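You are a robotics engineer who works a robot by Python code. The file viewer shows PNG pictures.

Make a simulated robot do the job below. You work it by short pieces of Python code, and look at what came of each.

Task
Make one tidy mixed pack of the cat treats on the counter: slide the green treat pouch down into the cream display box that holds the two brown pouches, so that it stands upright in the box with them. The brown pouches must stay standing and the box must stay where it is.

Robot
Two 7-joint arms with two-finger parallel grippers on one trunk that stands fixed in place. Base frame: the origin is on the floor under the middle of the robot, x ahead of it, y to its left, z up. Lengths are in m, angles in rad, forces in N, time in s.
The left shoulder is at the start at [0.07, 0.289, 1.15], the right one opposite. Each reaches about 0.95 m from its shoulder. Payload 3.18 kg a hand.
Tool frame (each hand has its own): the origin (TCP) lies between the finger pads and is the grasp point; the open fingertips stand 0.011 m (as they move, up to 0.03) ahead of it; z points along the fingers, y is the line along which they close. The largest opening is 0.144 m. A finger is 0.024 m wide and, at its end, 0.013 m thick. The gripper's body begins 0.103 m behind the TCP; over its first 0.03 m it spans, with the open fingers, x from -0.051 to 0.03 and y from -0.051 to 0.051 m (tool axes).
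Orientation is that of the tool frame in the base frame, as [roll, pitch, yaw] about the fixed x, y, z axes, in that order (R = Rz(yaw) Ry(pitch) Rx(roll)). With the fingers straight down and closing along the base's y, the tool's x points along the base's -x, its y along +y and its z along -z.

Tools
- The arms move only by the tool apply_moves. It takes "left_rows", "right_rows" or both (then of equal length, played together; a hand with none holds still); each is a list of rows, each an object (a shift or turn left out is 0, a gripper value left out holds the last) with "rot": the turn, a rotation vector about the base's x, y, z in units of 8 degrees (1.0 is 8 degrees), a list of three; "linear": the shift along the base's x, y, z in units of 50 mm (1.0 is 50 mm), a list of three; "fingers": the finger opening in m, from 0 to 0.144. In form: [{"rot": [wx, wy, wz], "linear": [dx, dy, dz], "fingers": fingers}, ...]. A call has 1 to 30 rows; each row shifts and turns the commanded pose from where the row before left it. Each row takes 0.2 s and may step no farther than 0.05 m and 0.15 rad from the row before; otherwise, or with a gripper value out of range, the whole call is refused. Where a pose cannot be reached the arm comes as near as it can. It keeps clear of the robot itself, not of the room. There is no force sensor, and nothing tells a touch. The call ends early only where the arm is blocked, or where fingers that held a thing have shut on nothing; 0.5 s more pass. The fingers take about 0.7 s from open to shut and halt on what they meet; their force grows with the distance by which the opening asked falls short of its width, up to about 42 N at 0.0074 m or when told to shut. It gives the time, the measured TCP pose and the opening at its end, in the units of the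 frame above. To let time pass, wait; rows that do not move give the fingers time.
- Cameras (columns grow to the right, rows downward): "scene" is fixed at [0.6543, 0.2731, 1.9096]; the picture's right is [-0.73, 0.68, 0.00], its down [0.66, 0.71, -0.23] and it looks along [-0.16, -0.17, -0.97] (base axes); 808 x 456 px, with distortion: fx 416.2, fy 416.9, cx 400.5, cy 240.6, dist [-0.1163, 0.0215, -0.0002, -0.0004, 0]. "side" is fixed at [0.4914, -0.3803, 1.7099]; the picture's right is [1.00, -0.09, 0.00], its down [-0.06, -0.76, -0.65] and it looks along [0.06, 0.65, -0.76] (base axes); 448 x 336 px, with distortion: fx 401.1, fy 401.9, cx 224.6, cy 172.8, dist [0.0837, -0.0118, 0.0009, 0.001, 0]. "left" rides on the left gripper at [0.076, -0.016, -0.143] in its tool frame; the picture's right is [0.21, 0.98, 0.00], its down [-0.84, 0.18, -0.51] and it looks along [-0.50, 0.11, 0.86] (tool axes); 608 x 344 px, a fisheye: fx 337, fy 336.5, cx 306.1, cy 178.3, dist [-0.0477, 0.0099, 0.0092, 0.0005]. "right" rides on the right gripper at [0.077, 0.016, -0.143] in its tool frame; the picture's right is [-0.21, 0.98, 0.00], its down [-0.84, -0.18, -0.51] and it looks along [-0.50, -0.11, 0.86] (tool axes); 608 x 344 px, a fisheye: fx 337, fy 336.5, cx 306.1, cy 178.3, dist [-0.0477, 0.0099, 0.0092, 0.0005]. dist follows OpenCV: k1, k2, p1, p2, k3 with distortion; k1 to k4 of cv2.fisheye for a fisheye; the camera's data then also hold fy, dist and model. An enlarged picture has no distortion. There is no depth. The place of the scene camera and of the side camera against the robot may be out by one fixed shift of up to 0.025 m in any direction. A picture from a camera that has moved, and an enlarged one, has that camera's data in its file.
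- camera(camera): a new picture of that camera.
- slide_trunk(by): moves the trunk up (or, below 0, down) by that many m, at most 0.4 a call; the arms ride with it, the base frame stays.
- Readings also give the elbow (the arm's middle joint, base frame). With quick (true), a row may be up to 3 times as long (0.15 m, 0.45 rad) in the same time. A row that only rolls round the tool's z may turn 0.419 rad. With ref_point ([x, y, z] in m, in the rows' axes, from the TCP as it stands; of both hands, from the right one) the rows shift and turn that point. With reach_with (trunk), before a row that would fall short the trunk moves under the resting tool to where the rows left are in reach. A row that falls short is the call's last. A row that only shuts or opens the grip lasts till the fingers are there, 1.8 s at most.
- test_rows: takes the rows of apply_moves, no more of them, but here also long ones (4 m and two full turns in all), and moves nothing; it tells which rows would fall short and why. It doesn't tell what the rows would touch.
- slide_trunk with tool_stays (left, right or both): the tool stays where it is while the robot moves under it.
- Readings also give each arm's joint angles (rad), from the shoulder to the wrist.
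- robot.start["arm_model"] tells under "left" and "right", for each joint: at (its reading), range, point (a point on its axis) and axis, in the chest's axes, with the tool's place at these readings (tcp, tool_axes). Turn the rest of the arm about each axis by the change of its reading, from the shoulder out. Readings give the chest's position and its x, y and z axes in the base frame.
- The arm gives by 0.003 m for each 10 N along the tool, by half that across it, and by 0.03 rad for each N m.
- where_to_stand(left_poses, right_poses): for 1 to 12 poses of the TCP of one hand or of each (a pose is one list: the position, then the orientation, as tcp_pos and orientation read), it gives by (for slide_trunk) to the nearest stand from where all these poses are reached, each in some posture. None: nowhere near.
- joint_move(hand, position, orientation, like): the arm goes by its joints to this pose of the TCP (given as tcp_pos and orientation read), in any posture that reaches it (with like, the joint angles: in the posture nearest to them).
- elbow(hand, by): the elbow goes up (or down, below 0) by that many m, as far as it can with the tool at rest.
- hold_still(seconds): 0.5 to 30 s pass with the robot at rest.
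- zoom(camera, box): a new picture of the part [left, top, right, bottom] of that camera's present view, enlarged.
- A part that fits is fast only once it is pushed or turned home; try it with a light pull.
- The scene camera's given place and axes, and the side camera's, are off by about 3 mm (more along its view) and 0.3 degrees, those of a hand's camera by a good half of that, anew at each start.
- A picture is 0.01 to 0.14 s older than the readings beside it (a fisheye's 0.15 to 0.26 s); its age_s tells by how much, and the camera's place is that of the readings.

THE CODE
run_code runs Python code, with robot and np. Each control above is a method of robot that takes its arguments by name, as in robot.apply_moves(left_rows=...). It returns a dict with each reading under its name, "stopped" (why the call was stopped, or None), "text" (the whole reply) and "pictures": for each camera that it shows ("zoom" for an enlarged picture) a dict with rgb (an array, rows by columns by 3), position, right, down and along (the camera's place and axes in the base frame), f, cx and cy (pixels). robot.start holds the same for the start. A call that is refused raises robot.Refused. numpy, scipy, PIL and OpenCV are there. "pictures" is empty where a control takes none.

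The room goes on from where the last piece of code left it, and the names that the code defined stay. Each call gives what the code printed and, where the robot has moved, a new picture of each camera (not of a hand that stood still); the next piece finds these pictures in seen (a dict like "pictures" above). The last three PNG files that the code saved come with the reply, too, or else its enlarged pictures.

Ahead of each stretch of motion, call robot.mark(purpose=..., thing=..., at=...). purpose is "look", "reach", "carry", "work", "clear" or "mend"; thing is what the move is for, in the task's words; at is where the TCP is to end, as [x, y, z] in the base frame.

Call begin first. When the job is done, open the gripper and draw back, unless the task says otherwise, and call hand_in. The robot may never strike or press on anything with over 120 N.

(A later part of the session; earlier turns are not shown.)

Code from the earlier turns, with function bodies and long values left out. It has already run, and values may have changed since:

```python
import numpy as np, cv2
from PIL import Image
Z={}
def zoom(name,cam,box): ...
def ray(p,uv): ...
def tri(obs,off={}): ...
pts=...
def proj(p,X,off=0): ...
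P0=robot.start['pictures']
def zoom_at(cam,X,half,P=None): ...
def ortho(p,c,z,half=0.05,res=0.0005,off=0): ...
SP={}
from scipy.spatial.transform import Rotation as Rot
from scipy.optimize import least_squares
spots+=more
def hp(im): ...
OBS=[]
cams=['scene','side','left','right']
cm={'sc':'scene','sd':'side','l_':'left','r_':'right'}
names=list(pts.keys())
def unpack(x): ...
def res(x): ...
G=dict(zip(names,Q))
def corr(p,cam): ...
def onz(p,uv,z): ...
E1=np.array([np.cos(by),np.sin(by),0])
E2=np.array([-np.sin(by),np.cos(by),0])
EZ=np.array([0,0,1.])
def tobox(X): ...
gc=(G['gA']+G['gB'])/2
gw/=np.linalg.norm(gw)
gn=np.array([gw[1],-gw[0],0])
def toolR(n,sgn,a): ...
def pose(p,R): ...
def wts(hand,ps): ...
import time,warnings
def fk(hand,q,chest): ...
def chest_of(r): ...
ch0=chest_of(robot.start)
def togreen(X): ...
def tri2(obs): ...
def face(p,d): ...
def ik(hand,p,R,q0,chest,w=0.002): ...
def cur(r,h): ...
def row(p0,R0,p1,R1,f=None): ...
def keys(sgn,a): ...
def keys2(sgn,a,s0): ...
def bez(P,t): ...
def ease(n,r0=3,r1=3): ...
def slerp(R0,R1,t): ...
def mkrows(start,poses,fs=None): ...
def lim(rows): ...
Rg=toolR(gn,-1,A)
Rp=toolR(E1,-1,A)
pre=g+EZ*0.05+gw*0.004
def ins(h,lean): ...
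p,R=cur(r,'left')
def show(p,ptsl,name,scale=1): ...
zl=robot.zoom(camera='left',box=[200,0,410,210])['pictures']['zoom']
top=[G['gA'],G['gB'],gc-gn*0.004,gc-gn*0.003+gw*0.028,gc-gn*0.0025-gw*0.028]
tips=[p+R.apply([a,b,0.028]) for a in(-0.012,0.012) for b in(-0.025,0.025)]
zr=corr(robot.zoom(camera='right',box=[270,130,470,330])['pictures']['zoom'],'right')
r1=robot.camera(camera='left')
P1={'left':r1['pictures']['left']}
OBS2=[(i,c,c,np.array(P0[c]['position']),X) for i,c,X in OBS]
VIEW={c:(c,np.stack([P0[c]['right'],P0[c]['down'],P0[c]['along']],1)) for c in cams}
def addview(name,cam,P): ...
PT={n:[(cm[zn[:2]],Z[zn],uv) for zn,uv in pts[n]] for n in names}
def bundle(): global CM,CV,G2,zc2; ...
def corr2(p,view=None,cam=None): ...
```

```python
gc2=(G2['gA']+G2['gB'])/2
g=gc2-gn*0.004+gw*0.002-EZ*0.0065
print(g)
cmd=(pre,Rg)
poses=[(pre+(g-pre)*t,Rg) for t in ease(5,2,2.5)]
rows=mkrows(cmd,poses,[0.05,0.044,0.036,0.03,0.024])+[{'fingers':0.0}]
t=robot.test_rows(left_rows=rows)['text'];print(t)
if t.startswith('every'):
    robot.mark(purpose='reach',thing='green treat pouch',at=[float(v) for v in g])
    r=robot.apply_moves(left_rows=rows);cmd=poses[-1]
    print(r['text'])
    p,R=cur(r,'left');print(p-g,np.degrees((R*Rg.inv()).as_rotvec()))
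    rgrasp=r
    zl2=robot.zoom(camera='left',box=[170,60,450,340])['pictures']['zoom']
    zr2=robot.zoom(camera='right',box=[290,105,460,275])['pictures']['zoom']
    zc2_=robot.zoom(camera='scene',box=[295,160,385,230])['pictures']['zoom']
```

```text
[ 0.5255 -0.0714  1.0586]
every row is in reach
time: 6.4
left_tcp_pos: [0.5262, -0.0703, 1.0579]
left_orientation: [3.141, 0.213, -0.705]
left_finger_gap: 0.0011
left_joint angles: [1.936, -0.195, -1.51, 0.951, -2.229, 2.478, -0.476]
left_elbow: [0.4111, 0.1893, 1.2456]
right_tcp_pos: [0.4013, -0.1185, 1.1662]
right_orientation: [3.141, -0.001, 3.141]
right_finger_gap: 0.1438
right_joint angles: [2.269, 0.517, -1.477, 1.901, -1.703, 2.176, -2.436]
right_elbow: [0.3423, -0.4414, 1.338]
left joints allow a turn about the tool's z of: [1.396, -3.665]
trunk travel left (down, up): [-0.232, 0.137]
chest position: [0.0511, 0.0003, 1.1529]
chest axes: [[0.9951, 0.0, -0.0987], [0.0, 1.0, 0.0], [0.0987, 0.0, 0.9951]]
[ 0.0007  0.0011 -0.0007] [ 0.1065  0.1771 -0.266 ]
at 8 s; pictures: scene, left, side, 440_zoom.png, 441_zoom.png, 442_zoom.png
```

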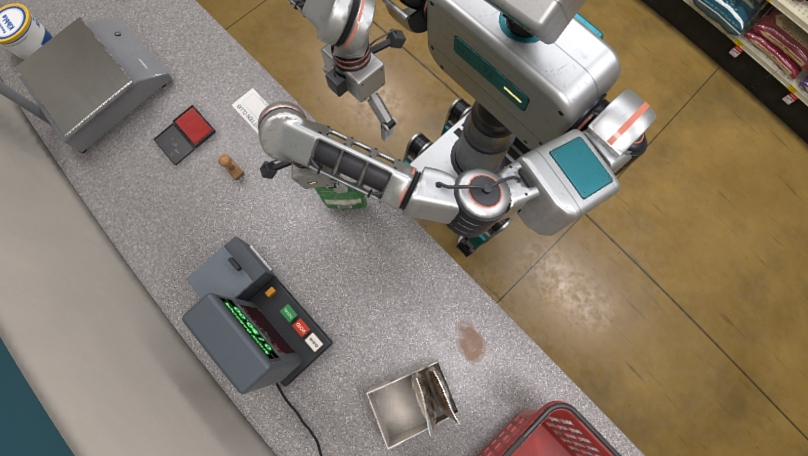

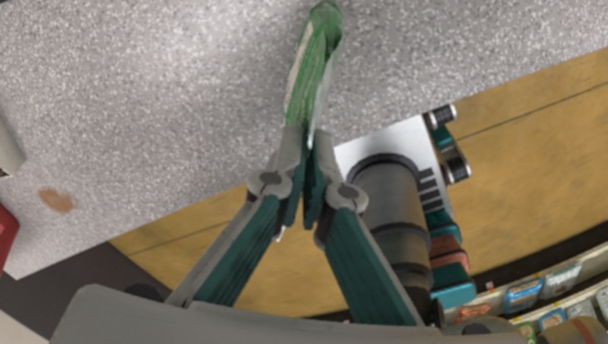

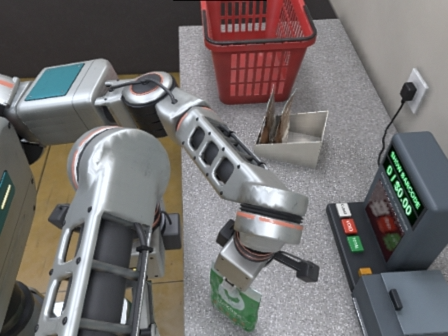

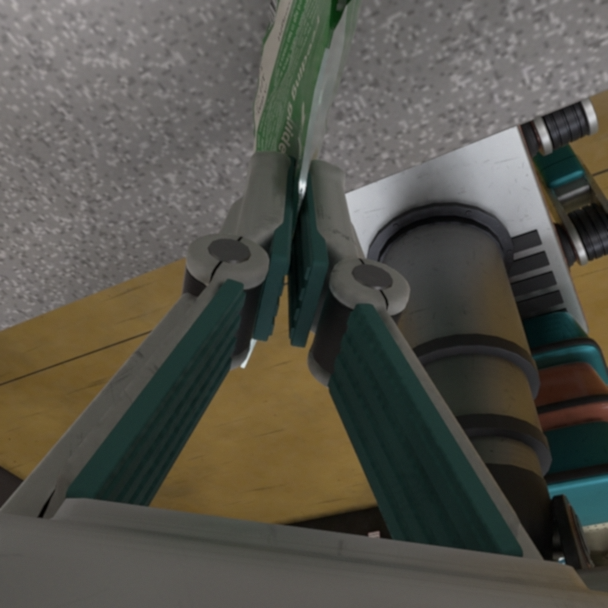

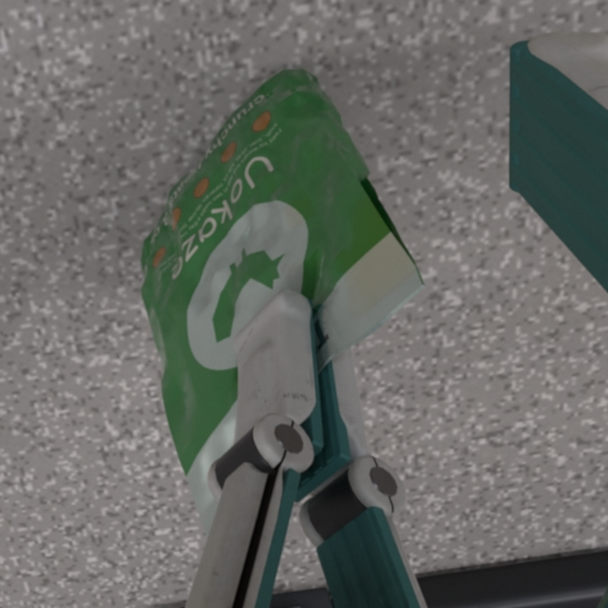

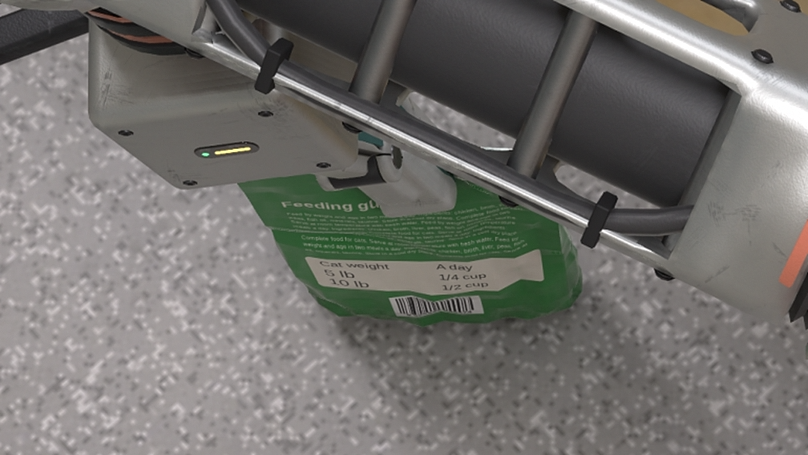

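```python
BO=(G2['FR']+G2['FL'])/2;BO[2]=zc2;zc=zc2
lift=g+EZ*0.05+np.array([0.002,0.012,0])
poses=[(bez([g,g+EZ*0.03,lift],t),Rg) for t in ease(5,2.5,2)]
rows=mkrows(cmd,poses)
t=robot.test_rows(left_rows=rows)['text'];print(t)
fin=BO+E1*0.108+E2*0.002+EZ*(g[2]-zc+0.002)
if t.startswith('every'):
    robot.mark(purpose='carry',thing='green treat pouch',at=[float(v) for v in fin])
    r=robot.apply_moves(left_rows=rows);cmd=poses[-1]
    print(r['text'])
    p,R=cur(r,'left');print(p-cmd[0],np.degrees((R*cmd[1].inv()).as_rotvec()))
    rlift=r
    zl3=robot.zoom(camera='left',box=[200,0,420,250])['pictures']['zoom']
    zr3=robot.zoom(camera='right',box=[300,130,490,320])['pictures']['zoom']
    zs3=robot.zoom(camera='side',box=[190,245,285,336])['pictures']['zoom']
```

```text
every row is in reach
time: 9.1
left_tcp_pos: [0.5275, -0.0581, 1.1089]
left_orientation: [3.141, 0.213, -0.705]
left_finger_gap: 0.0047
left_joint angles: [2.054, -0.195, -1.56, 0.881, -2.171, 2.553, -0.595]
left_elbow: [0.3975, 0.1888, 1.2812]
right_tcp_pos: [0.4012, -0.1185, 1.1661]
right_orientation: [3.141, -0.001, 3.141]
right_finger_gap: 0.1438
right_joint angles: [2.269, 0.517, -1.478, 1.901, -1.703, 2.176, -2.436]
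right_elbow: [0.3423, -0.4414, 1.338]
left joints allow a turn about the tool's z of: [0.524, -3.84]
trunk travel left (down, up): [-0.232, 0.137]
chest position: [0.0509, 0.0003, 1.153]
chest axes: [[0.9951, 0.0, -0.0985], [0.0, 1.0, 0.0], [0.0985, 0.0, 0.9951]]
[-0.      0.0013  0.0003] [ 0.1065  0.1771 -0.266 ]
at 9 s; pictures: scene, left, side, 446_zoom.png, 447_zoom.png, 448_zoom.png
```

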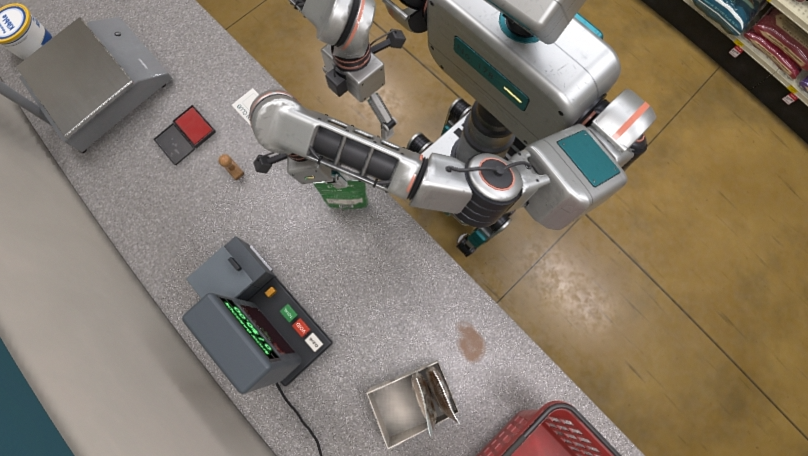

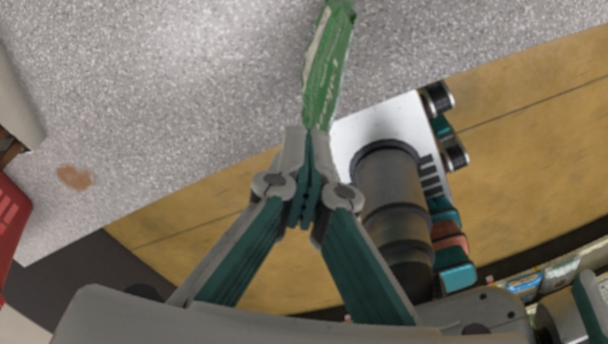

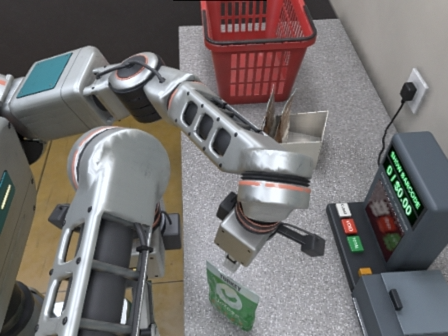

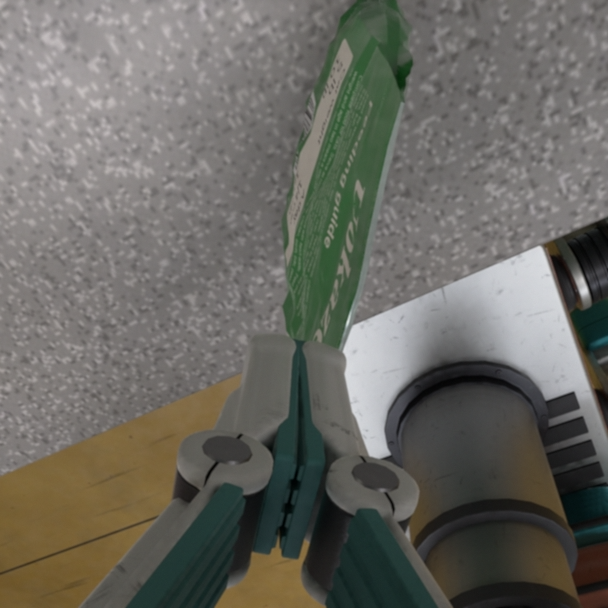

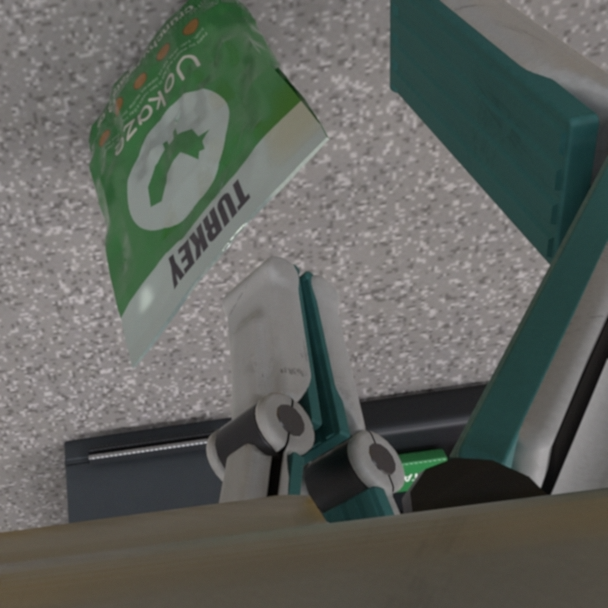

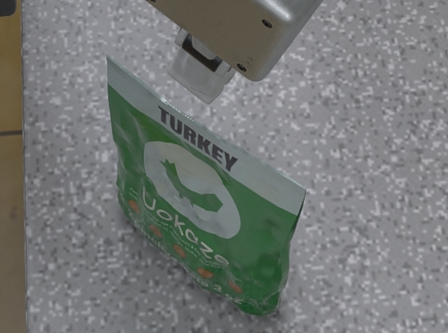

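```python
L2=corr2(zl2,cam='left');R2=corr2(zr2,'right');L3=corr2(zl3,cam='left');R3=corr2(zr3,'right');S3=corr2(zs3,'side')
g0=np.array([gc2[0],gc2[1],zc])
print('before',togreen(G2['gA']),togreen(G2['gB']))
X,e=tri2([(L2,(243,366)),(R2,(422,287))]);print('A pinched',togreen(X),e)
X,e=tri2([(S3,(107,56)),(R3,(327,135))]);print('A',togreen(X),e);A3=X
X,e=tri2([(S3,(306,189)),(R3,(135,366))]);print('B',togreen(X),e);B3=X
X,e=tri2([(S3,(306,189)),(R3,(135,366)),(L3,(402,102))]);print('B',togreen(X),e)
for a,b in zip([(134,206),(158,229),(181,251),(206,273),(236,286)],[(191,27),(165,52),(141,81),(120,106),(105,138)]):
    X,e=tri2([(S3,a),(R3,b)]);print(togreen(X),e)
S0=corr2(Z['sd_g'],'side');R0=corr2(Z['r_g'],'right')
for a,b in zip([(139,203),(163,227),(187,248),(215,270),(248,285)],[(262,125),(230,155),(202,190),(177,222),(160,262)]):
    X,e=tri2([(S0,a),(R0,b)]);print('old',togreen(X),e)
z1=robot.zoom(camera='scene',box=[295,160,385,230])['pictures']['zoom']
z2=robot.zoom(camera='left',box=[260,0,400,140])['pictures']['zoom']
z3=robot.zoom(camera='right',box=[290,105,460,275])['pictures']['zoom']
```

```text
before [-0.0001  0.0553  0.1539] [ 0.0001 -0.0553  0.1532]
A pinched [0.0025 0.0505 0.1553] [0.0007, 0.0007]
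A [-0.0028  0.0614  0.1531] [0.0, 0.0]
B [-0.0035 -0.0521  0.153 ] [0.0003, 0.0003]
B [-0.0033 -0.0523  0.1526] [0.0004, 0.0004, 0.0002]
[-0.0149  0.0393  0.0312] [0.0, 0.0]
[-0.0167  0.0225  0.0274] [0.0003, 0.0003]
[-0.0194  0.0054  0.029 ] [0.0001, 0.0001]
[-0.0203 -0.0113  0.0265] [0.0003, 0.0003]
[-0.0182 -0.0284  0.0294] [0.0001, 0.0001]
old [-0.0133  0.034   0.0303] [0.0002, 0.0002]
old [-0.0158  0.0175  0.0279] [0.0001, 0.0001]
old [-0.0183  0.0011  0.0306] [0.0001, 0.0001]
old [-0.0187 -0.016   0.0288] [0.0001, 0.0001]
old [-0.016  -0.0336  0.0309] [0.0001, 0.0001]
at 9 s; pictures: 450_zoom.png, 451_zoom.png, 452_zoom.png
```

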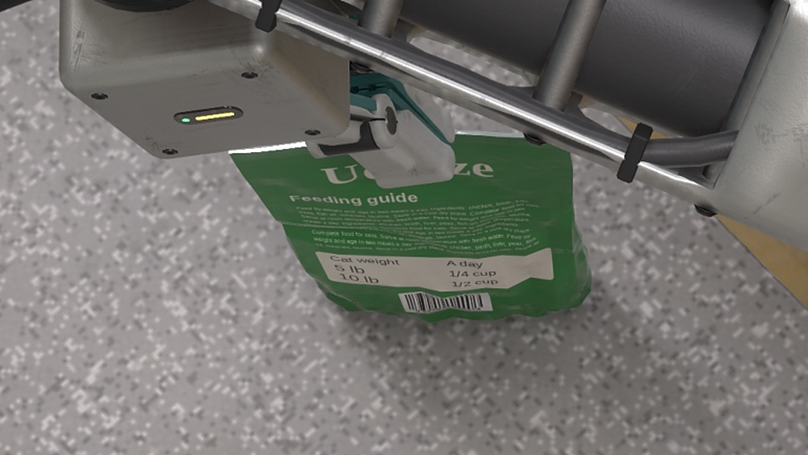

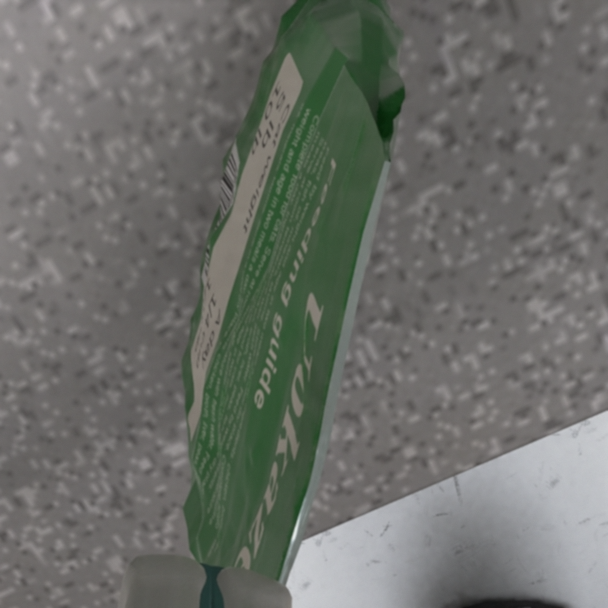

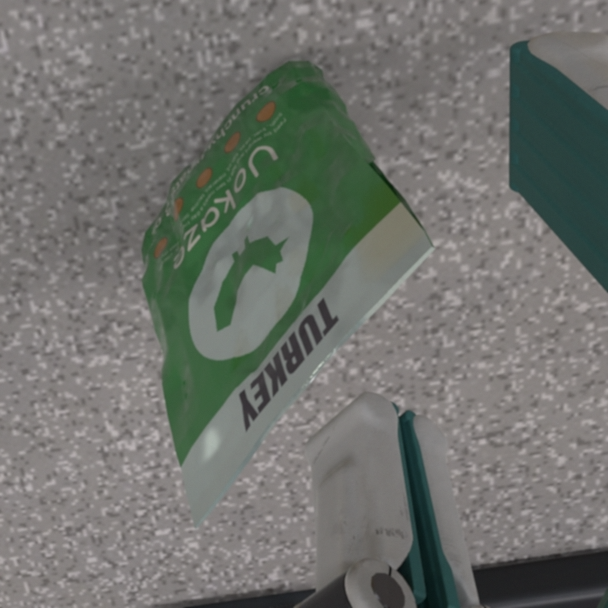

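```python
gN=g0+gw*(0.0047-0.004)-gn*0.005+EZ*0.101
print(gN)
over=np.array([gN[0],gN[1],1.106])+gw*0.002
poses=[(cmd[0]+(over-cmd[0])*t,Rg) for t in (0.3,0.7,1.0)]+[(over+(gN-over)*t,Rg) for t in ease(7,2.5,2.5)]
fs=[0.055]*8+[0.05,0.04]
rows=mkrows(cmd,poses,fs)+[{'fingers':0.026},{'fingers':0.012}]
t=robot.test_rows(left_rows=rows)['text'];print(t)
if t.startswith('every'):
    robot.mark(purpose='mend',thing='green treat pouch',at=[float(v) for v in gN])
    r=robot.apply_moves(left_rows=rows);cmd=poses[-1]
    print(r['text'])
    p,R=cur(r,'left');print(p-gN,np.degrees((R*Rg.inv()).as_rotvec()))
    rgrasp=r
    zl2=robot.zoom(camera='left',box=[170,20,450,320])['pictures']['zoom']
    zr2=robot.zoom(camera='right',box=[290,105,460,275])['pictures']['zoom']
    zc2_=robot.zoom(camera='scene',box=[295,160,385,230])['pictures']['zoom']
```

```text
[ 0.5259 -0.073   1.0126]
every row is in reach
time: 12.7
left_tcp_pos: [0.5238, -0.0725, 1.0115]
left_orientation: [-3.14, 0.213, -0.705]
left_finger_gap: 0.013
left_joint angles: [1.836, -0.182, -1.492, 1.012, -2.271, 2.414, -0.394]
left_elbow: [0.4169, 0.1932, 1.2131]
right_tcp_pos: [0.4013, -0.1185, 1.1662]
right_orientation: [3.141, -0.001, 3.141]
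right_finger_gap: 0.1438
right_joint angles: [2.267, 0.517, -1.478, 1.901, -1.703, 2.175, -2.436]
right_elbow: [0.3426, -0.44, 1.3399]
left joints allow a turn about the tool's z of: [2.269, -3.665]
trunk travel left (down, up): [-0.232, 0.137]
chest position: [0.0507, 0.001, 1.1524]
chest axes: [[0.9952, 0.0, -0.0975], [0.0, 1.0, 0.0], [0.0975, 0.0, 0.9952]]
[-0.0021  0.0005 -0.0011] [ 0.1999  0.098  -0.2922]
at 13 s; pictures: scene, left, side, 455_zoom.png, 456_zoom.png, 457_zoom.png
```

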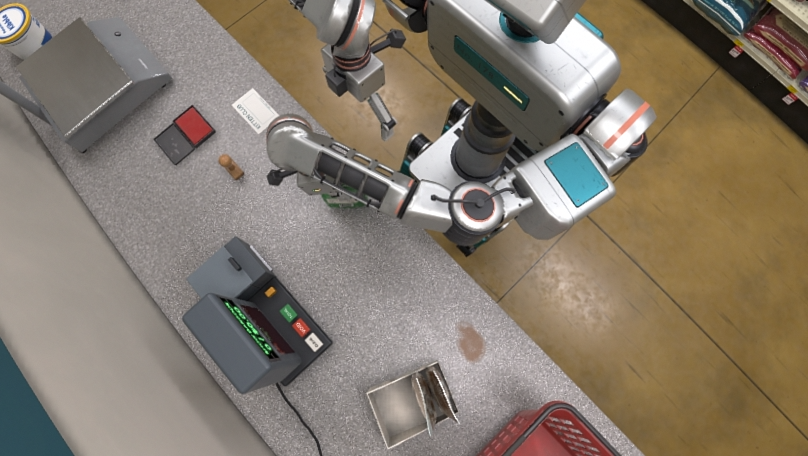

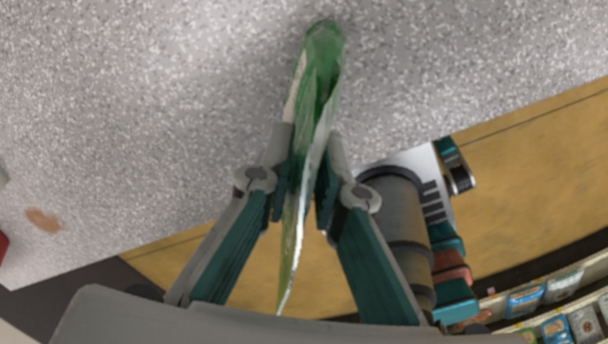

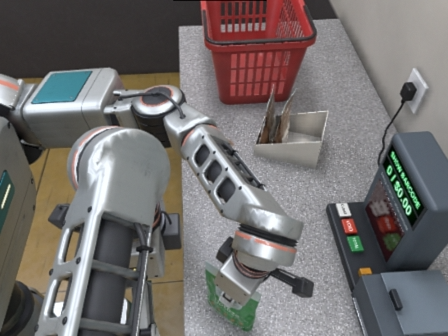

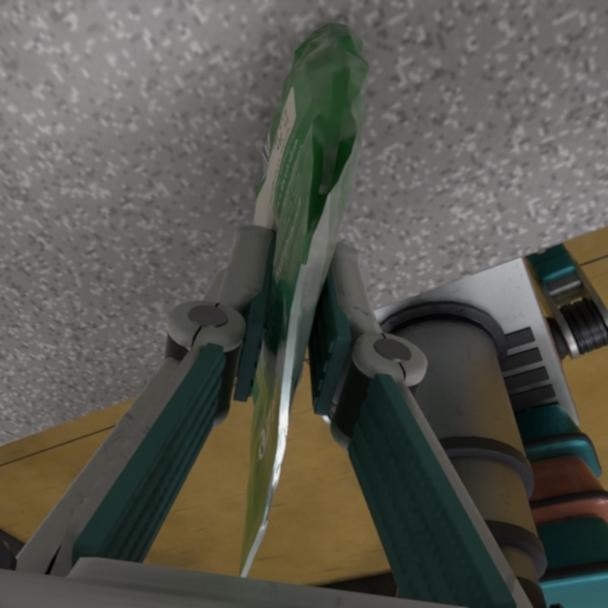

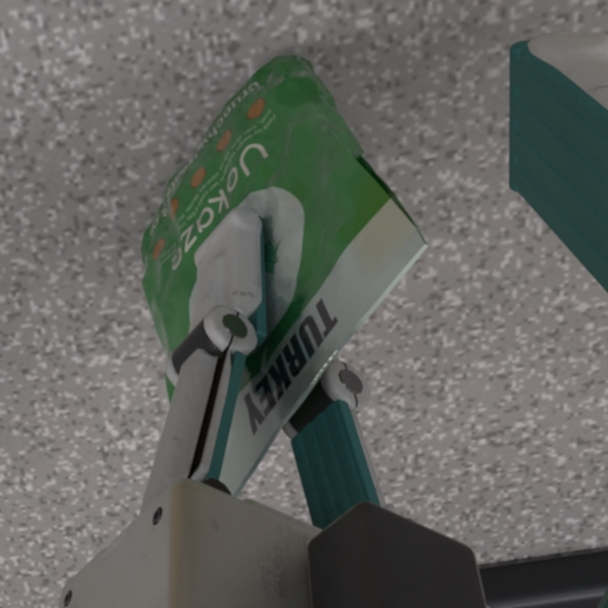

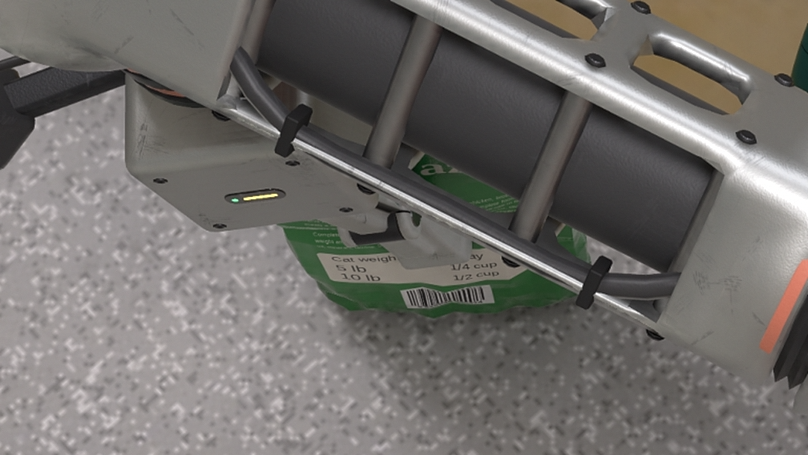

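```python
robot.mark(purpose='mend',thing='green treat pouch',at=[float(v) for v in gN])
r=robot.apply_moves(left_rows=[{'fingers':0.007}]);print(r['left_finger_gap'],r['stopped'])
rgrasp=r
zl2=robot.zoom(camera='left',box=[220,0,420,200])['pictures']['zoom']
fin=BO+E1*0.121-E2*0.003+EZ*(gN[2]-zc+0.002)
robot.mark(purpose='carry',thing='green treat pouch',at=[float(v) for v in fin])
poses=[(gN+np.array([0,0.002,0.025])*t,Rg) for t in ease(4,2,2)]
r=robot.apply_moves(left_rows=mkrows(cmd,poses));cmd=poses[-1]
print(r['text']);rlift=r
zl3=robot.zoom(camera='left',box=[220,0,420,200])['pictures']['zoom']
zr3=robot.zoom(camera='right',box=[290,105,460,275])['pictures']['zoom']
```

```text
0.0077 None
time: 15.8
left_tcp_pos: [0.5252, -0.0707, 1.0377]
left_orientation: [3.141, 0.213, -0.705]
left_finger_gap: 0.0073
left_joint angles: [1.892, -0.185, -1.503, 0.984, -2.243, 2.443, -0.433]
left_elbow: [0.4131, 0.1912, 1.2299]
right_tcp_pos: [0.4012, -0.1185, 1.1662]
right_orientation: [3.141, -0.001, 3.141]
right_finger_gap: 0.1438
right_joint angles: [2.267, 0.517, -1.478, 1.901, -1.703, 2.175, -2.436]
right_elbow: [0.3426, -0.44, 1.3399]
left joints allow a turn about the tool's z of: [1.92, -3.665]
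trunk travel left (down, up): [-0.232, 0.137]
chest position: [0.0506, 0.001, 1.1524]
chest axes: [[0.9953, 0.0, -0.0973], [0.0, 1.0, 0.0], [0.0973, 0.0, 0.9953]]
at 16 s; pictures: scene, left, side, 460_zoom.png, 462_zoom.png, 463_zoom.png
```

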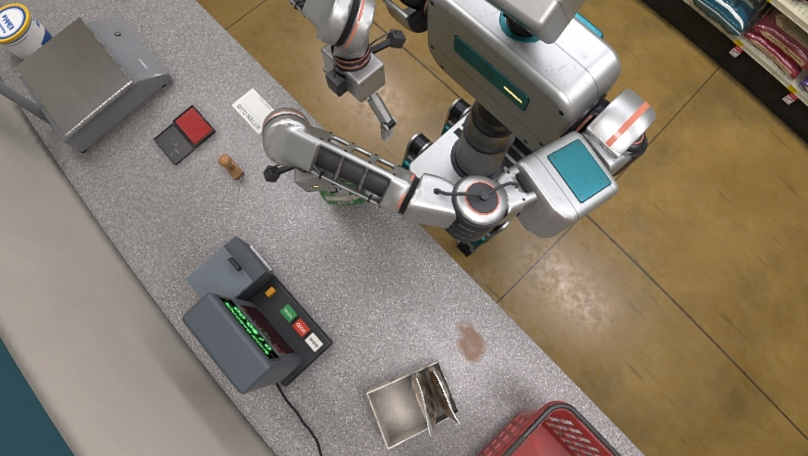

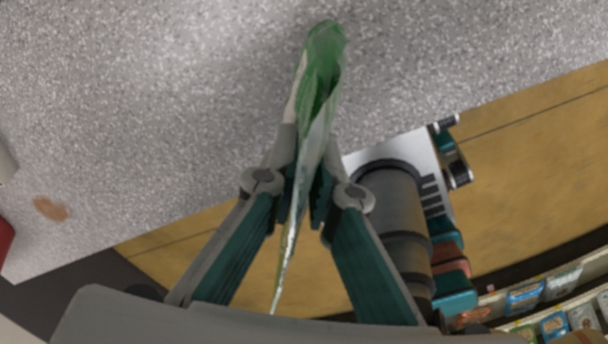

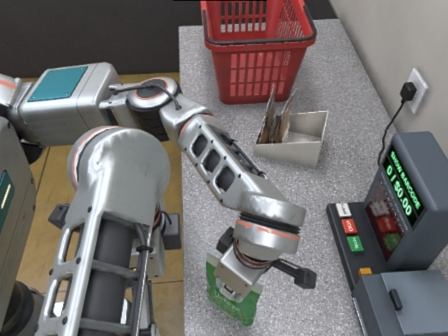

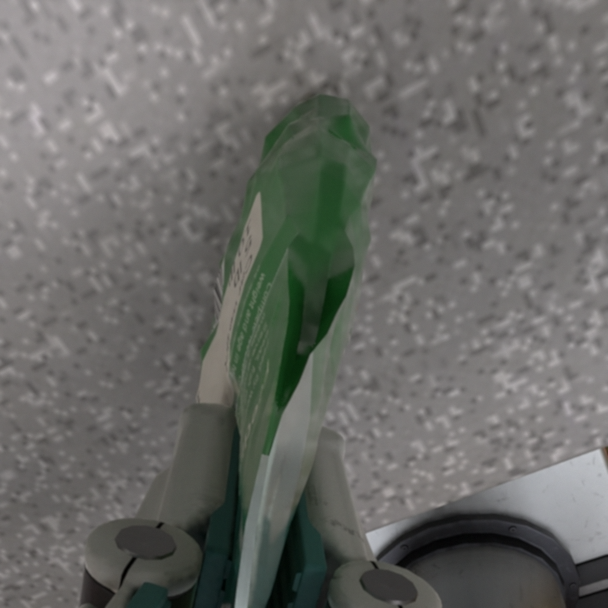

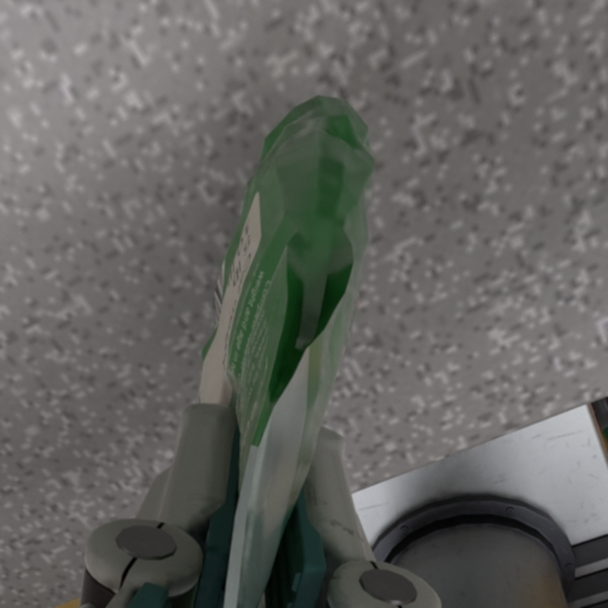

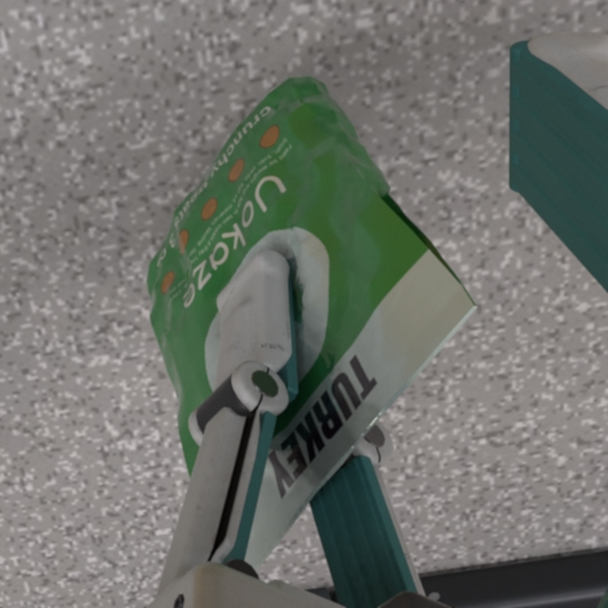

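```python
time.sleep(1.0)
zl4=robot.zoom(camera='left',box=[220,0,420,200])['pictures']['zoom']
zr4=robot.zoom(camera='right',box=[290,105,460,275])['pictures']['zoom']
zs4=robot.zoom(camera='side',box=[190,245,285,336])['pictures']['zoom']
def shift(a,b,box,m=25):
    x0,y0,x1,y1=box
    t=a['rgb'][y0:y1,x0:x1];im=b['rgb'][y0-m:y1+m,x0-m:x1+m]
    s=cv2.matchTemplate(im,t,cv2.TM_CCOEFF_NORMED);i,j=np.unravel_index(s.argmax(),s.shape);return j-m,i-m,s.max()
print(shift(zl3,zl4,(240,190,360,330)),shift(zr3,zr4,(190,120,300,220)))
```

```text
(np.int64(0), np.int64(0), np.float32(0.9989003)) (np.int64(0), np.int64(0), np.float32(0.99850535))
at 16 s; pictures: 465_zoom.png, 466_zoom.png, 467_zoom.png
```

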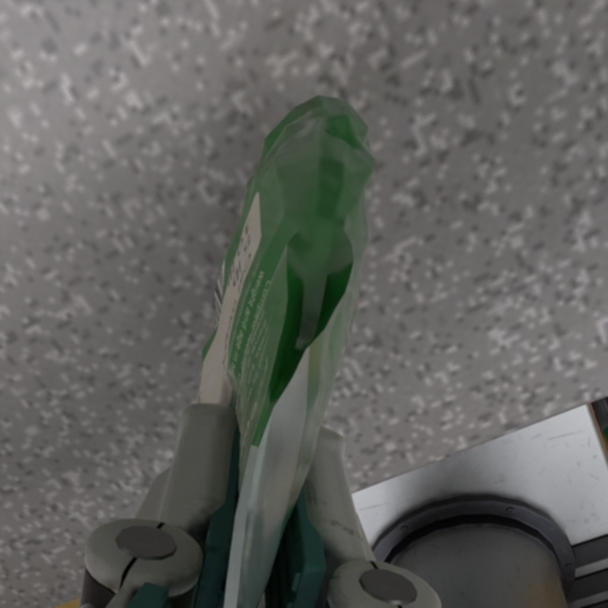

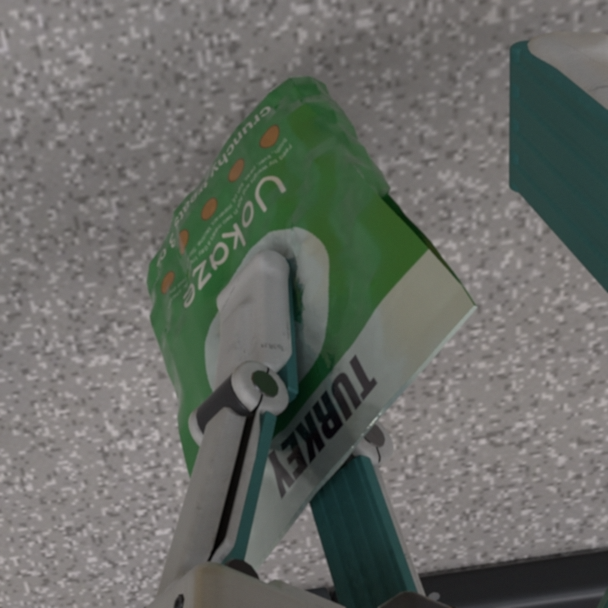

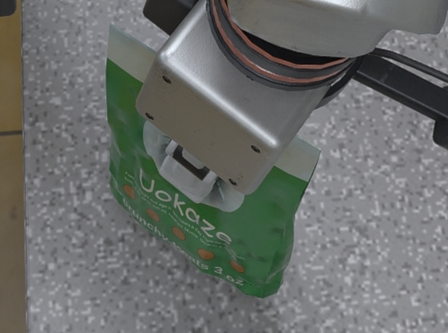

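```python
R4=corr2(zr4,'right');S4=corr2(zs4,'side');L4=corr2(zl4,cam='left')
p,R=cur(rlift,'left')
def rel(X): d=X-p;return np.array([d@gn,d@gw,d[2]])
X,e=tri2([(S4,(111,25)),(R4,(475,307))]);print('A',rel(X),e)
X,e=tri2([(S4,(319,151)),(L4,(256,446))]);print('B',rel(X),e)
dots=[]
for a,b in zip([(130,190),(153,215),(179,233),(206,255),(237,267)],[(270,136),(236,170),(209,209),(184,240),(167,282)]):
    X,e=tri2([(S4,a),(R4,b)]);print(rel(X),e);dots.append(R.inv().apply(X-p))
def onplane(P,uv,X0,n):
    o,d=ray(P,uv);return o+d*((X0-o)@n)/(d@n)
for uv in [(107,60),(108,110),(108,150),(111,185),(120,200),(310,180),(294,222),(291,255),(282,285),(268,296)]:
    print(uv,rel(onplane(S4,uv,p,gn)))
for uv in [(388,193),(380,168),(325,85),(300,77),(148,270),(153,330),(180,415)]:
    print(uv,rel(onplane(R4,uv,p,gn)))
```

```text
A [0.0041 0.0577 0.0533] [0.0002, 0.0002]
B [ 0.009  -0.0542  0.049 ] [0.0001, 0.0001]
[-0.0144  0.0366 -0.0697] [0.0004, 0.0004]
[-0.0172  0.0195 -0.0716] [0.0, 0.0]
[-0.0179  0.0027 -0.0697] [0.0001, 0.0001]
[-0.0176 -0.0141 -0.0738] [0.0001, 0.0001]
[-0.0149 -0.0309 -0.0705] [0.0, 0.0]
(107, 60) [0.     0.0582 0.0248]
(108, 110) [-0.      0.0598 -0.0293]
(108, 150) [ 0.      0.0619 -0.078 ]
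(111, 185) [-0.      0.0616 -0.1218]
(120, 200) [ 0.      0.0557 -0.134 ]
(310, 180) [ 0.     -0.056   0.0377]
(294, 222) [-0.     -0.0514 -0.0151]
(291, 255) [ 0.     -0.0524 -0.0539]
(282, 285) [-0.     -0.0499 -0.0974]
(268, 296) [ 0.     -0.0428 -0.1242]
(388, 193) [ 0.      0.0557 -0.0068]
(380, 168) [-0.      0.0576 -0.0201]
(325, 85) [ 0.      0.0561 -0.0915]
(300, 77) [ 0.      0.049  -0.1159]
(148, 270) [ 0.     -0.0601 -0.1341]
(153, 330) [-0.     -0.0626 -0.0904]
(180, 415) [ 0.     -0.0542 -0.0264]
at 16 s; pictures: none, as the robot has not moved
```

```python
def bp(e1,e2,h): return BO+E1*e1+E2*e2+EZ*h
def Rl(lean): return Rot.from_rotvec(-E2*np.radians(lean))*Rp
preI=(bp(0.116,-0.002,0.101+0.110),Rl(7))
c0=cmd[0]
ts=ease(21,4,5)
sm=lambda t:1-(1-t)**1.5
poses=[(bez([c0,c0+[0.015,0.07,0.10],preI[0]-E2*0.2+EZ*0.02,preI[0]],t),slerp(Rg,preI[1],sm(t))) for t in ts]
rest=[(bp(0.119,-0.002,0.101+0.055),Rl(3.5)),(bp(0.121,-0.002,0.103),Rl(0)),(bp(0.121,-0.03,0.16),Rl(2)),(bp(0.118,-0.06,0.21),Rl(4))]
rows=mkrows(cmd,poses+rest)
print(lim(rows[:21]))
q=np.array(rlift['left_joint angles'])
for pp,RR_ in poses+rest:
    q,e=ik('left',pp,RR_,q,ch0);print(tobox(pp),q,round(e,4))
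t=robot.test_rows(left_rows=rows)['text'];print(t)
if t.startswith('every'):
    robot.mark(purpose='carry',thing='green treat pouch',at=[float(v) for v in rest[1][0]])
    r=robot.apply_moves(left_rows=rows[:21]);cmd=poses[-1]
    print(r['text']);rpre=r
    p,R=cur(r,'left');print(tobox(p),np.degrees((R*cmd[1].inv()).as_rotvec()))
    zs5=robot.zoom(camera='side',box=[240,55,360,175])['pictures']['zoom']
    zc5=robot.zoom(camera='scene',box=[350,350,480,456])['pictures']['zoom']
    zl5=robot.zoom(camera='left',box=[180,0,500,260])['pictures']['zoom']
```

```text
(np.float64(0.036140286552991584), np.float64(0.10170358946698353))
[ 0.0634 -0.4939  0.1291] [ 1.8946 -0.1782 -1.5019  0.9939 -2.24    2.4416 -0.4445] 0.0
[ 0.0628 -0.4881  0.1363] [ 1.9153 -0.1672 -1.513   1.0053 -2.2313  2.4459 -0.4955] 0.0
[ 0.0624 -0.4776  0.147 ] [ 1.9463 -0.1476 -1.5305  1.0232 -2.2184  2.4501 -0.5763] 0.0
[ 0.0627 -0.4612  0.1604] [ 1.9848 -0.1167 -1.554   1.0478 -2.203   2.4506 -0.6862] 0.0
[ 0.0643 -0.4408  0.1731] [ 2.0214 -0.0786 -1.5788  1.0738 -2.1894  2.4447 -0.8035] 0.0
[ 0.0669 -0.4179  0.184 ] [ 2.0525 -0.0365 -1.6028  1.0985 -2.1788  2.4325 -0.919 ] 0.0
[ 0.0704 -0.3927  0.1934] [ 2.0786  0.009  -1.626   1.1207 -2.171   2.4148 -1.0329] 0.0
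[ 0.0746 -0.3654  0.2012] [ 2.0998  0.0567 -1.6487  1.139  -2.1656  2.392  -1.1453] 0.0
[ 0.0792 -0.3363  0.2075] [ 2.1164  0.1058 -1.6706  1.1523 -2.1622  2.3649 -1.2566] 0.0
[ 0.0842 -0.3055  0.2125] [ 2.1287  0.155  -1.6919  1.1591 -2.1603  2.3342 -1.3671] 0.0
[ 0.0894 -0.2733  0.2161] [ 2.137   0.2034 -1.7124  1.1581 -2.1593  2.3007 -1.477 ] 0.0
[ 0.0946 -0.24    0.2186] [ 2.1416  0.2497 -1.732   1.1483 -2.1588  2.2649 -1.5867] 0.0
[ 0.0995 -0.2056  0.22  ] [ 2.1426  0.2929 -1.7503  1.1284 -2.1582  2.2278 -1.6963] 0.0
[ 0.1042 -0.1705  0.2204] [ 2.1401  0.3319 -1.7673  1.0974 -2.1569  2.19   -1.8058] 0.0
[ 0.1083 -0.1349  0.2198] [ 2.1343  0.3653 -1.7827  1.0541 -2.1545  2.1524 -1.9153] 0.0
[ 0.1117 -0.0989  0.2184] [ 2.1253  0.3921 -1.7966  0.9972 -2.1507  2.116  -2.0247] 0.0
[ 0.1141 -0.0651  0.2164] [ 2.1138  0.4096 -1.8083  0.9294 -2.1458  2.0838 -2.1277] 0.0
[ 0.1153 -0.0384  0.2143] [ 2.1026  0.4169 -1.8169  0.8644 -2.1409  2.0606 -2.2088] 0.0
[ 0.1158 -0.0191  0.2126] [ 2.0931  0.4177 -1.8231  0.8086 -2.137   2.0454 -2.2682] 0.0
[ 0.116  -0.007   0.2115] [ 2.0864  0.4156 -1.8271  0.7688 -2.1344  2.037  -2.3056] 0.0
[ 0.116 -0.002  0.211] [ 2.0835  0.4139 -1.829   0.7508 -2.1334  2.034  -2.3208] 0.0
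[ 0.119 -0.002  0.156] [ 2.0023  0.4002 -1.8377  0.7443 -2.1361  2.0033 -2.2997] 0.0
[ 0.121 -0.002  0.103] [ 1.9194  0.3664 -1.8502  0.6945 -2.137   1.9773 -2.3024] 0.0
[ 0.121 -0.03   0.16 ] [ 2.0161  0.3663 -1.8499  0.7668 -2.1379  2.0489 -2.2771] 0.0
[ 0.118 -0.06   0.21 ] [ 2.1013  0.3599 -1.8429  0.8283 -2.136   2.1097 -2.2471] 0.0
every row is in reach
time: 20.7
left_tcp_pos: [0.7533, 0.3712, 1.1228]
left_orientation: [-3.016, 0.213, -1.913]
left_finger_gap: 0.0073
left_joint angles: [2.094, 0.419, -1.848, 0.763, -2.117, 2.025, -2.307]
left_elbow: [0.3855, 0.4104, 1.2868]
right_tcp_pos: [0.4013, -0.1185, 1.1662]
right_orientation: [3.141, -0.001, 3.141]
right_finger_gap: 0.1438
right_joint angles: [2.267, 0.517, -1.478, 1.901, -1.703, 2.175, -2.436]
right_elbow: [0.3426, -0.44, 1.3399]
left joints allow a turn about the tool's z of: [0.698, -5.585]
trunk travel left (down, up): [-0.232, 0.137]
chest position: [0.0507, 0.001, 1.1523]
chest axes: [[0.9952, 0.0, -0.0976], [0.0, 1.0, 0.0], [0.0976, 0.0, 0.9952]]
[ 0.1138 -0.0014  0.2112] [ 0.2637 -0.1376  0.3507]
at 22 s; pictures: scene, left, side, 470_zoom.png, 471_zoom.png, 472_zoom.png
```

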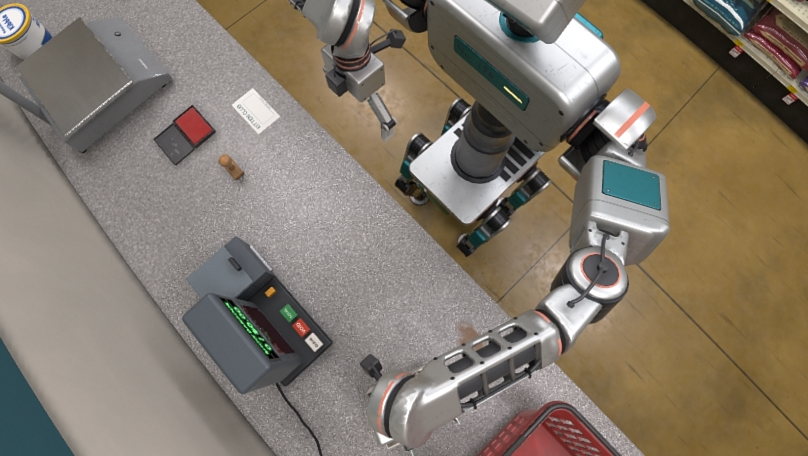

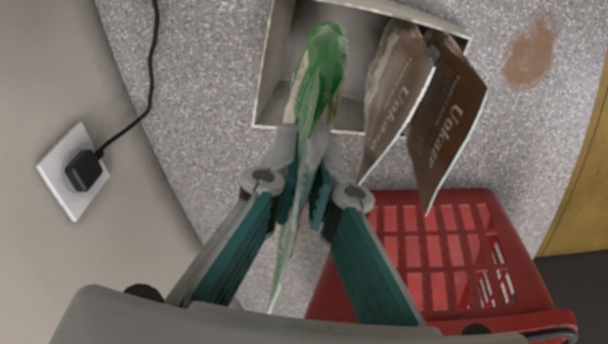

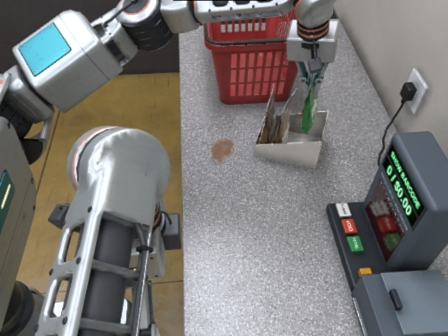

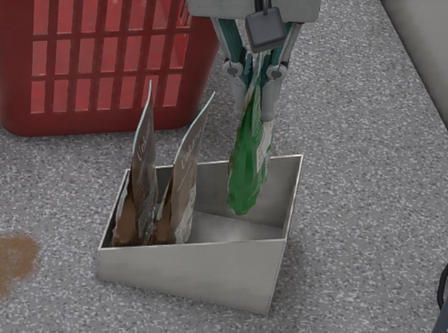

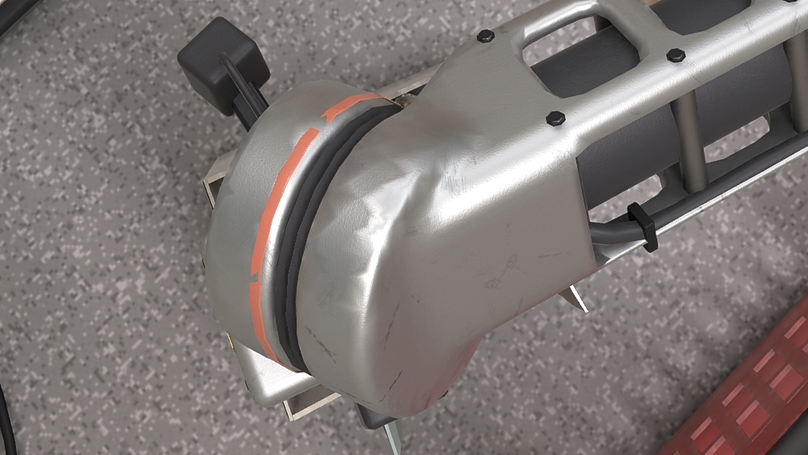

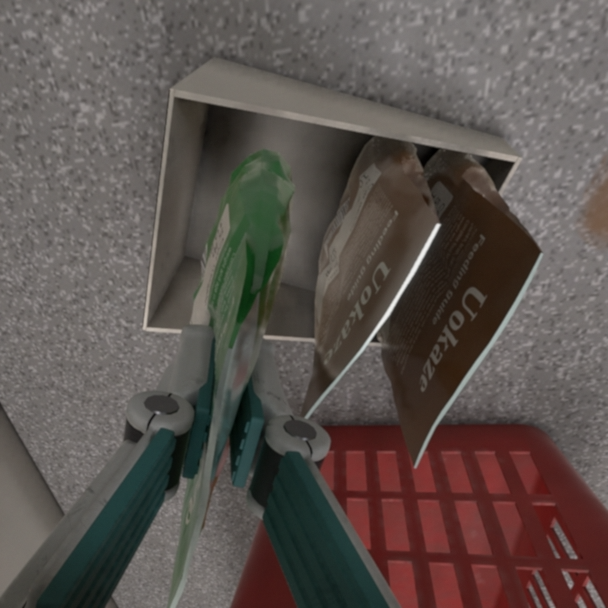

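```python
L5=corr2(zl5,cam='left')
obs={'BR':(172,92),'BL':(145.5,328),'FR':(519,159),'BRb':(213,57.5),'b2L':(307,417),'b1L':(417,465),'b1R':(541,253)}
for n,uv in obs.items():
    print(n,proj(L5,G2[n])[0],uv,tobox(G2[n]),tobox(onz(L5,uv,G2[n][2])))
zl6=robot.zoom(camera='left',box=[220,0,420,200])['pictures']['zoom']
print(shift(zl3,zl6,(240,190,360,330)))
VIEW['left2']=('left',np.stack([zl5['right'],zl5['down'],zl5['along']],1))
for n,uv in obs.items(): PT[n].append(('left2',zl5,uv))
Gold=G2
bundle()
for n in G2: print(n,tobox(G2[n]))
zr5=robot.zoom(camera='right',box=[535,190,608,320])['pictures']['zoom']
```

```text
BR [176.6934  81.5792] (172, 92) [ 0.1663 -0.0594  0.0999] [ 0.1677 -0.0553  0.0999]
BL [148.0972 324.33  ] (145.5, 328) [0.1659 0.0603 0.0992] [0.1671 0.0633 0.0992]
FR [527.286  150.0782] (519, 159) [ 0.0001 -0.0602  0.0398] [ 0.0015 -0.0555  0.0398]
BRb [216.7952  49.4377] (213, 57.5) [ 0.1677 -0.0599  0.0001] [ 0.1691 -0.0558  0.0001]
b2L [300.6829 427.2613] (307, 417) [0.0749 0.0549 0.1556] [0.0741 0.0476 0.1556]
b1L [420.6206 459.8134] (417, 465) [0.0143 0.0561 0.1545] [0.0143 0.06   0.1545]
b1R [552.9287 242.8929] (541, 253) [ 0.0228 -0.0552  0.1572] [ 0.0243 -0.0511  0.1572]
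(np.int64(5), np.int64(0), np.float32(0.8447498))
{'scene': array([-0.0044, -0.0082, -0.0036,  0.0015, -0.0006,  0.0029]), 'side': array([-0.0054,  0.003 , -0.0102, -0.0002, -0.0026, -0.0051]), 'left': array([ 0.0007, -0.0019, -0.0006,  0.0008,  0.0001,  0.0009]), 'right': array([ 0.0002, -0.0009, -0.0013,  0.0007,  0.0008, -0.003 ])}
{'scene': array([-0., -0.,  0., -0.,  0., -0.]), 'side': array([-0., -0.,  0., -0., -0.,  0.]), 'left': array([ 0.0001,  0.0002, -0.0002,  0.0002,  0.0002,  0.0029]), 'right': array([-0.0001,  0.    ,  0.0001, -0.0001,  0.0003,  0.001 ]), 'left1': array([ 0.0001,  0.    , -0.0001,  0.0002,  0.0003, -0.0072]), 'left2': array([-0.0001, -0.0002,  0.0002, -0.0004,  0.0005, -0.0001])}
0.9090364058682817
6.739428223314572
gA [ 0.4875 -0.0347  1.0639] [-0.0017  0.0007  0.0001]
gB [ 0.5727 -0.1061  1.0631] [-0.0015  0.001  -0.0004]
FR [0.6269 0.3603 0.9487] [-0.0021  0.0016 -0.0007]
FL [0.6707 0.4727 0.9484] [-0.0029  0.0014 -0.0002]
BR [0.7829 0.2998 1.0094] [-0.0022  0.0024 -0.001 ]
BL [0.8263 0.4118 1.0088] [-0.0028  0.0018  0.0001]
b1L [0.6824 0.4633 1.0651] [-0.0031  0.0013  0.0005]
b2L [0.7386 0.4401 1.0646] [-0.0031  0.0015 -0.0012]
b1R [0.65   0.3565 1.0671] [-0.0023  0.0016 -0.0003]
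FRb [0.6267 0.3607 0.909 ] [-0.0026  0.0013 -0.0002]
BRb [0.784  0.2988 0.909 ] [-0.0022  0.0018 -0.0003]
gA [ 0.0148 -0.4765  0.1524]
gB [ 0.1202 -0.5117  0.1516]
FR [ 0.0001 -0.0578  0.0372]
FL [-0.0003  0.0629  0.0369]
BR [ 0.1674 -0.057   0.0978]
BL [0.1668 0.063  0.0972]
b1L [0.0141 0.0584 0.1536]
b2L [0.0749 0.0573 0.153 ]
b1R [ 0.023  -0.0529  0.1555]
FRb [-0.0003 -0.0575 -0.0025]
BRb [ 0.1688 -0.0576 -0.0026]
at 22 s; pictures: 474_zoom.png, 475_zoom.png
```

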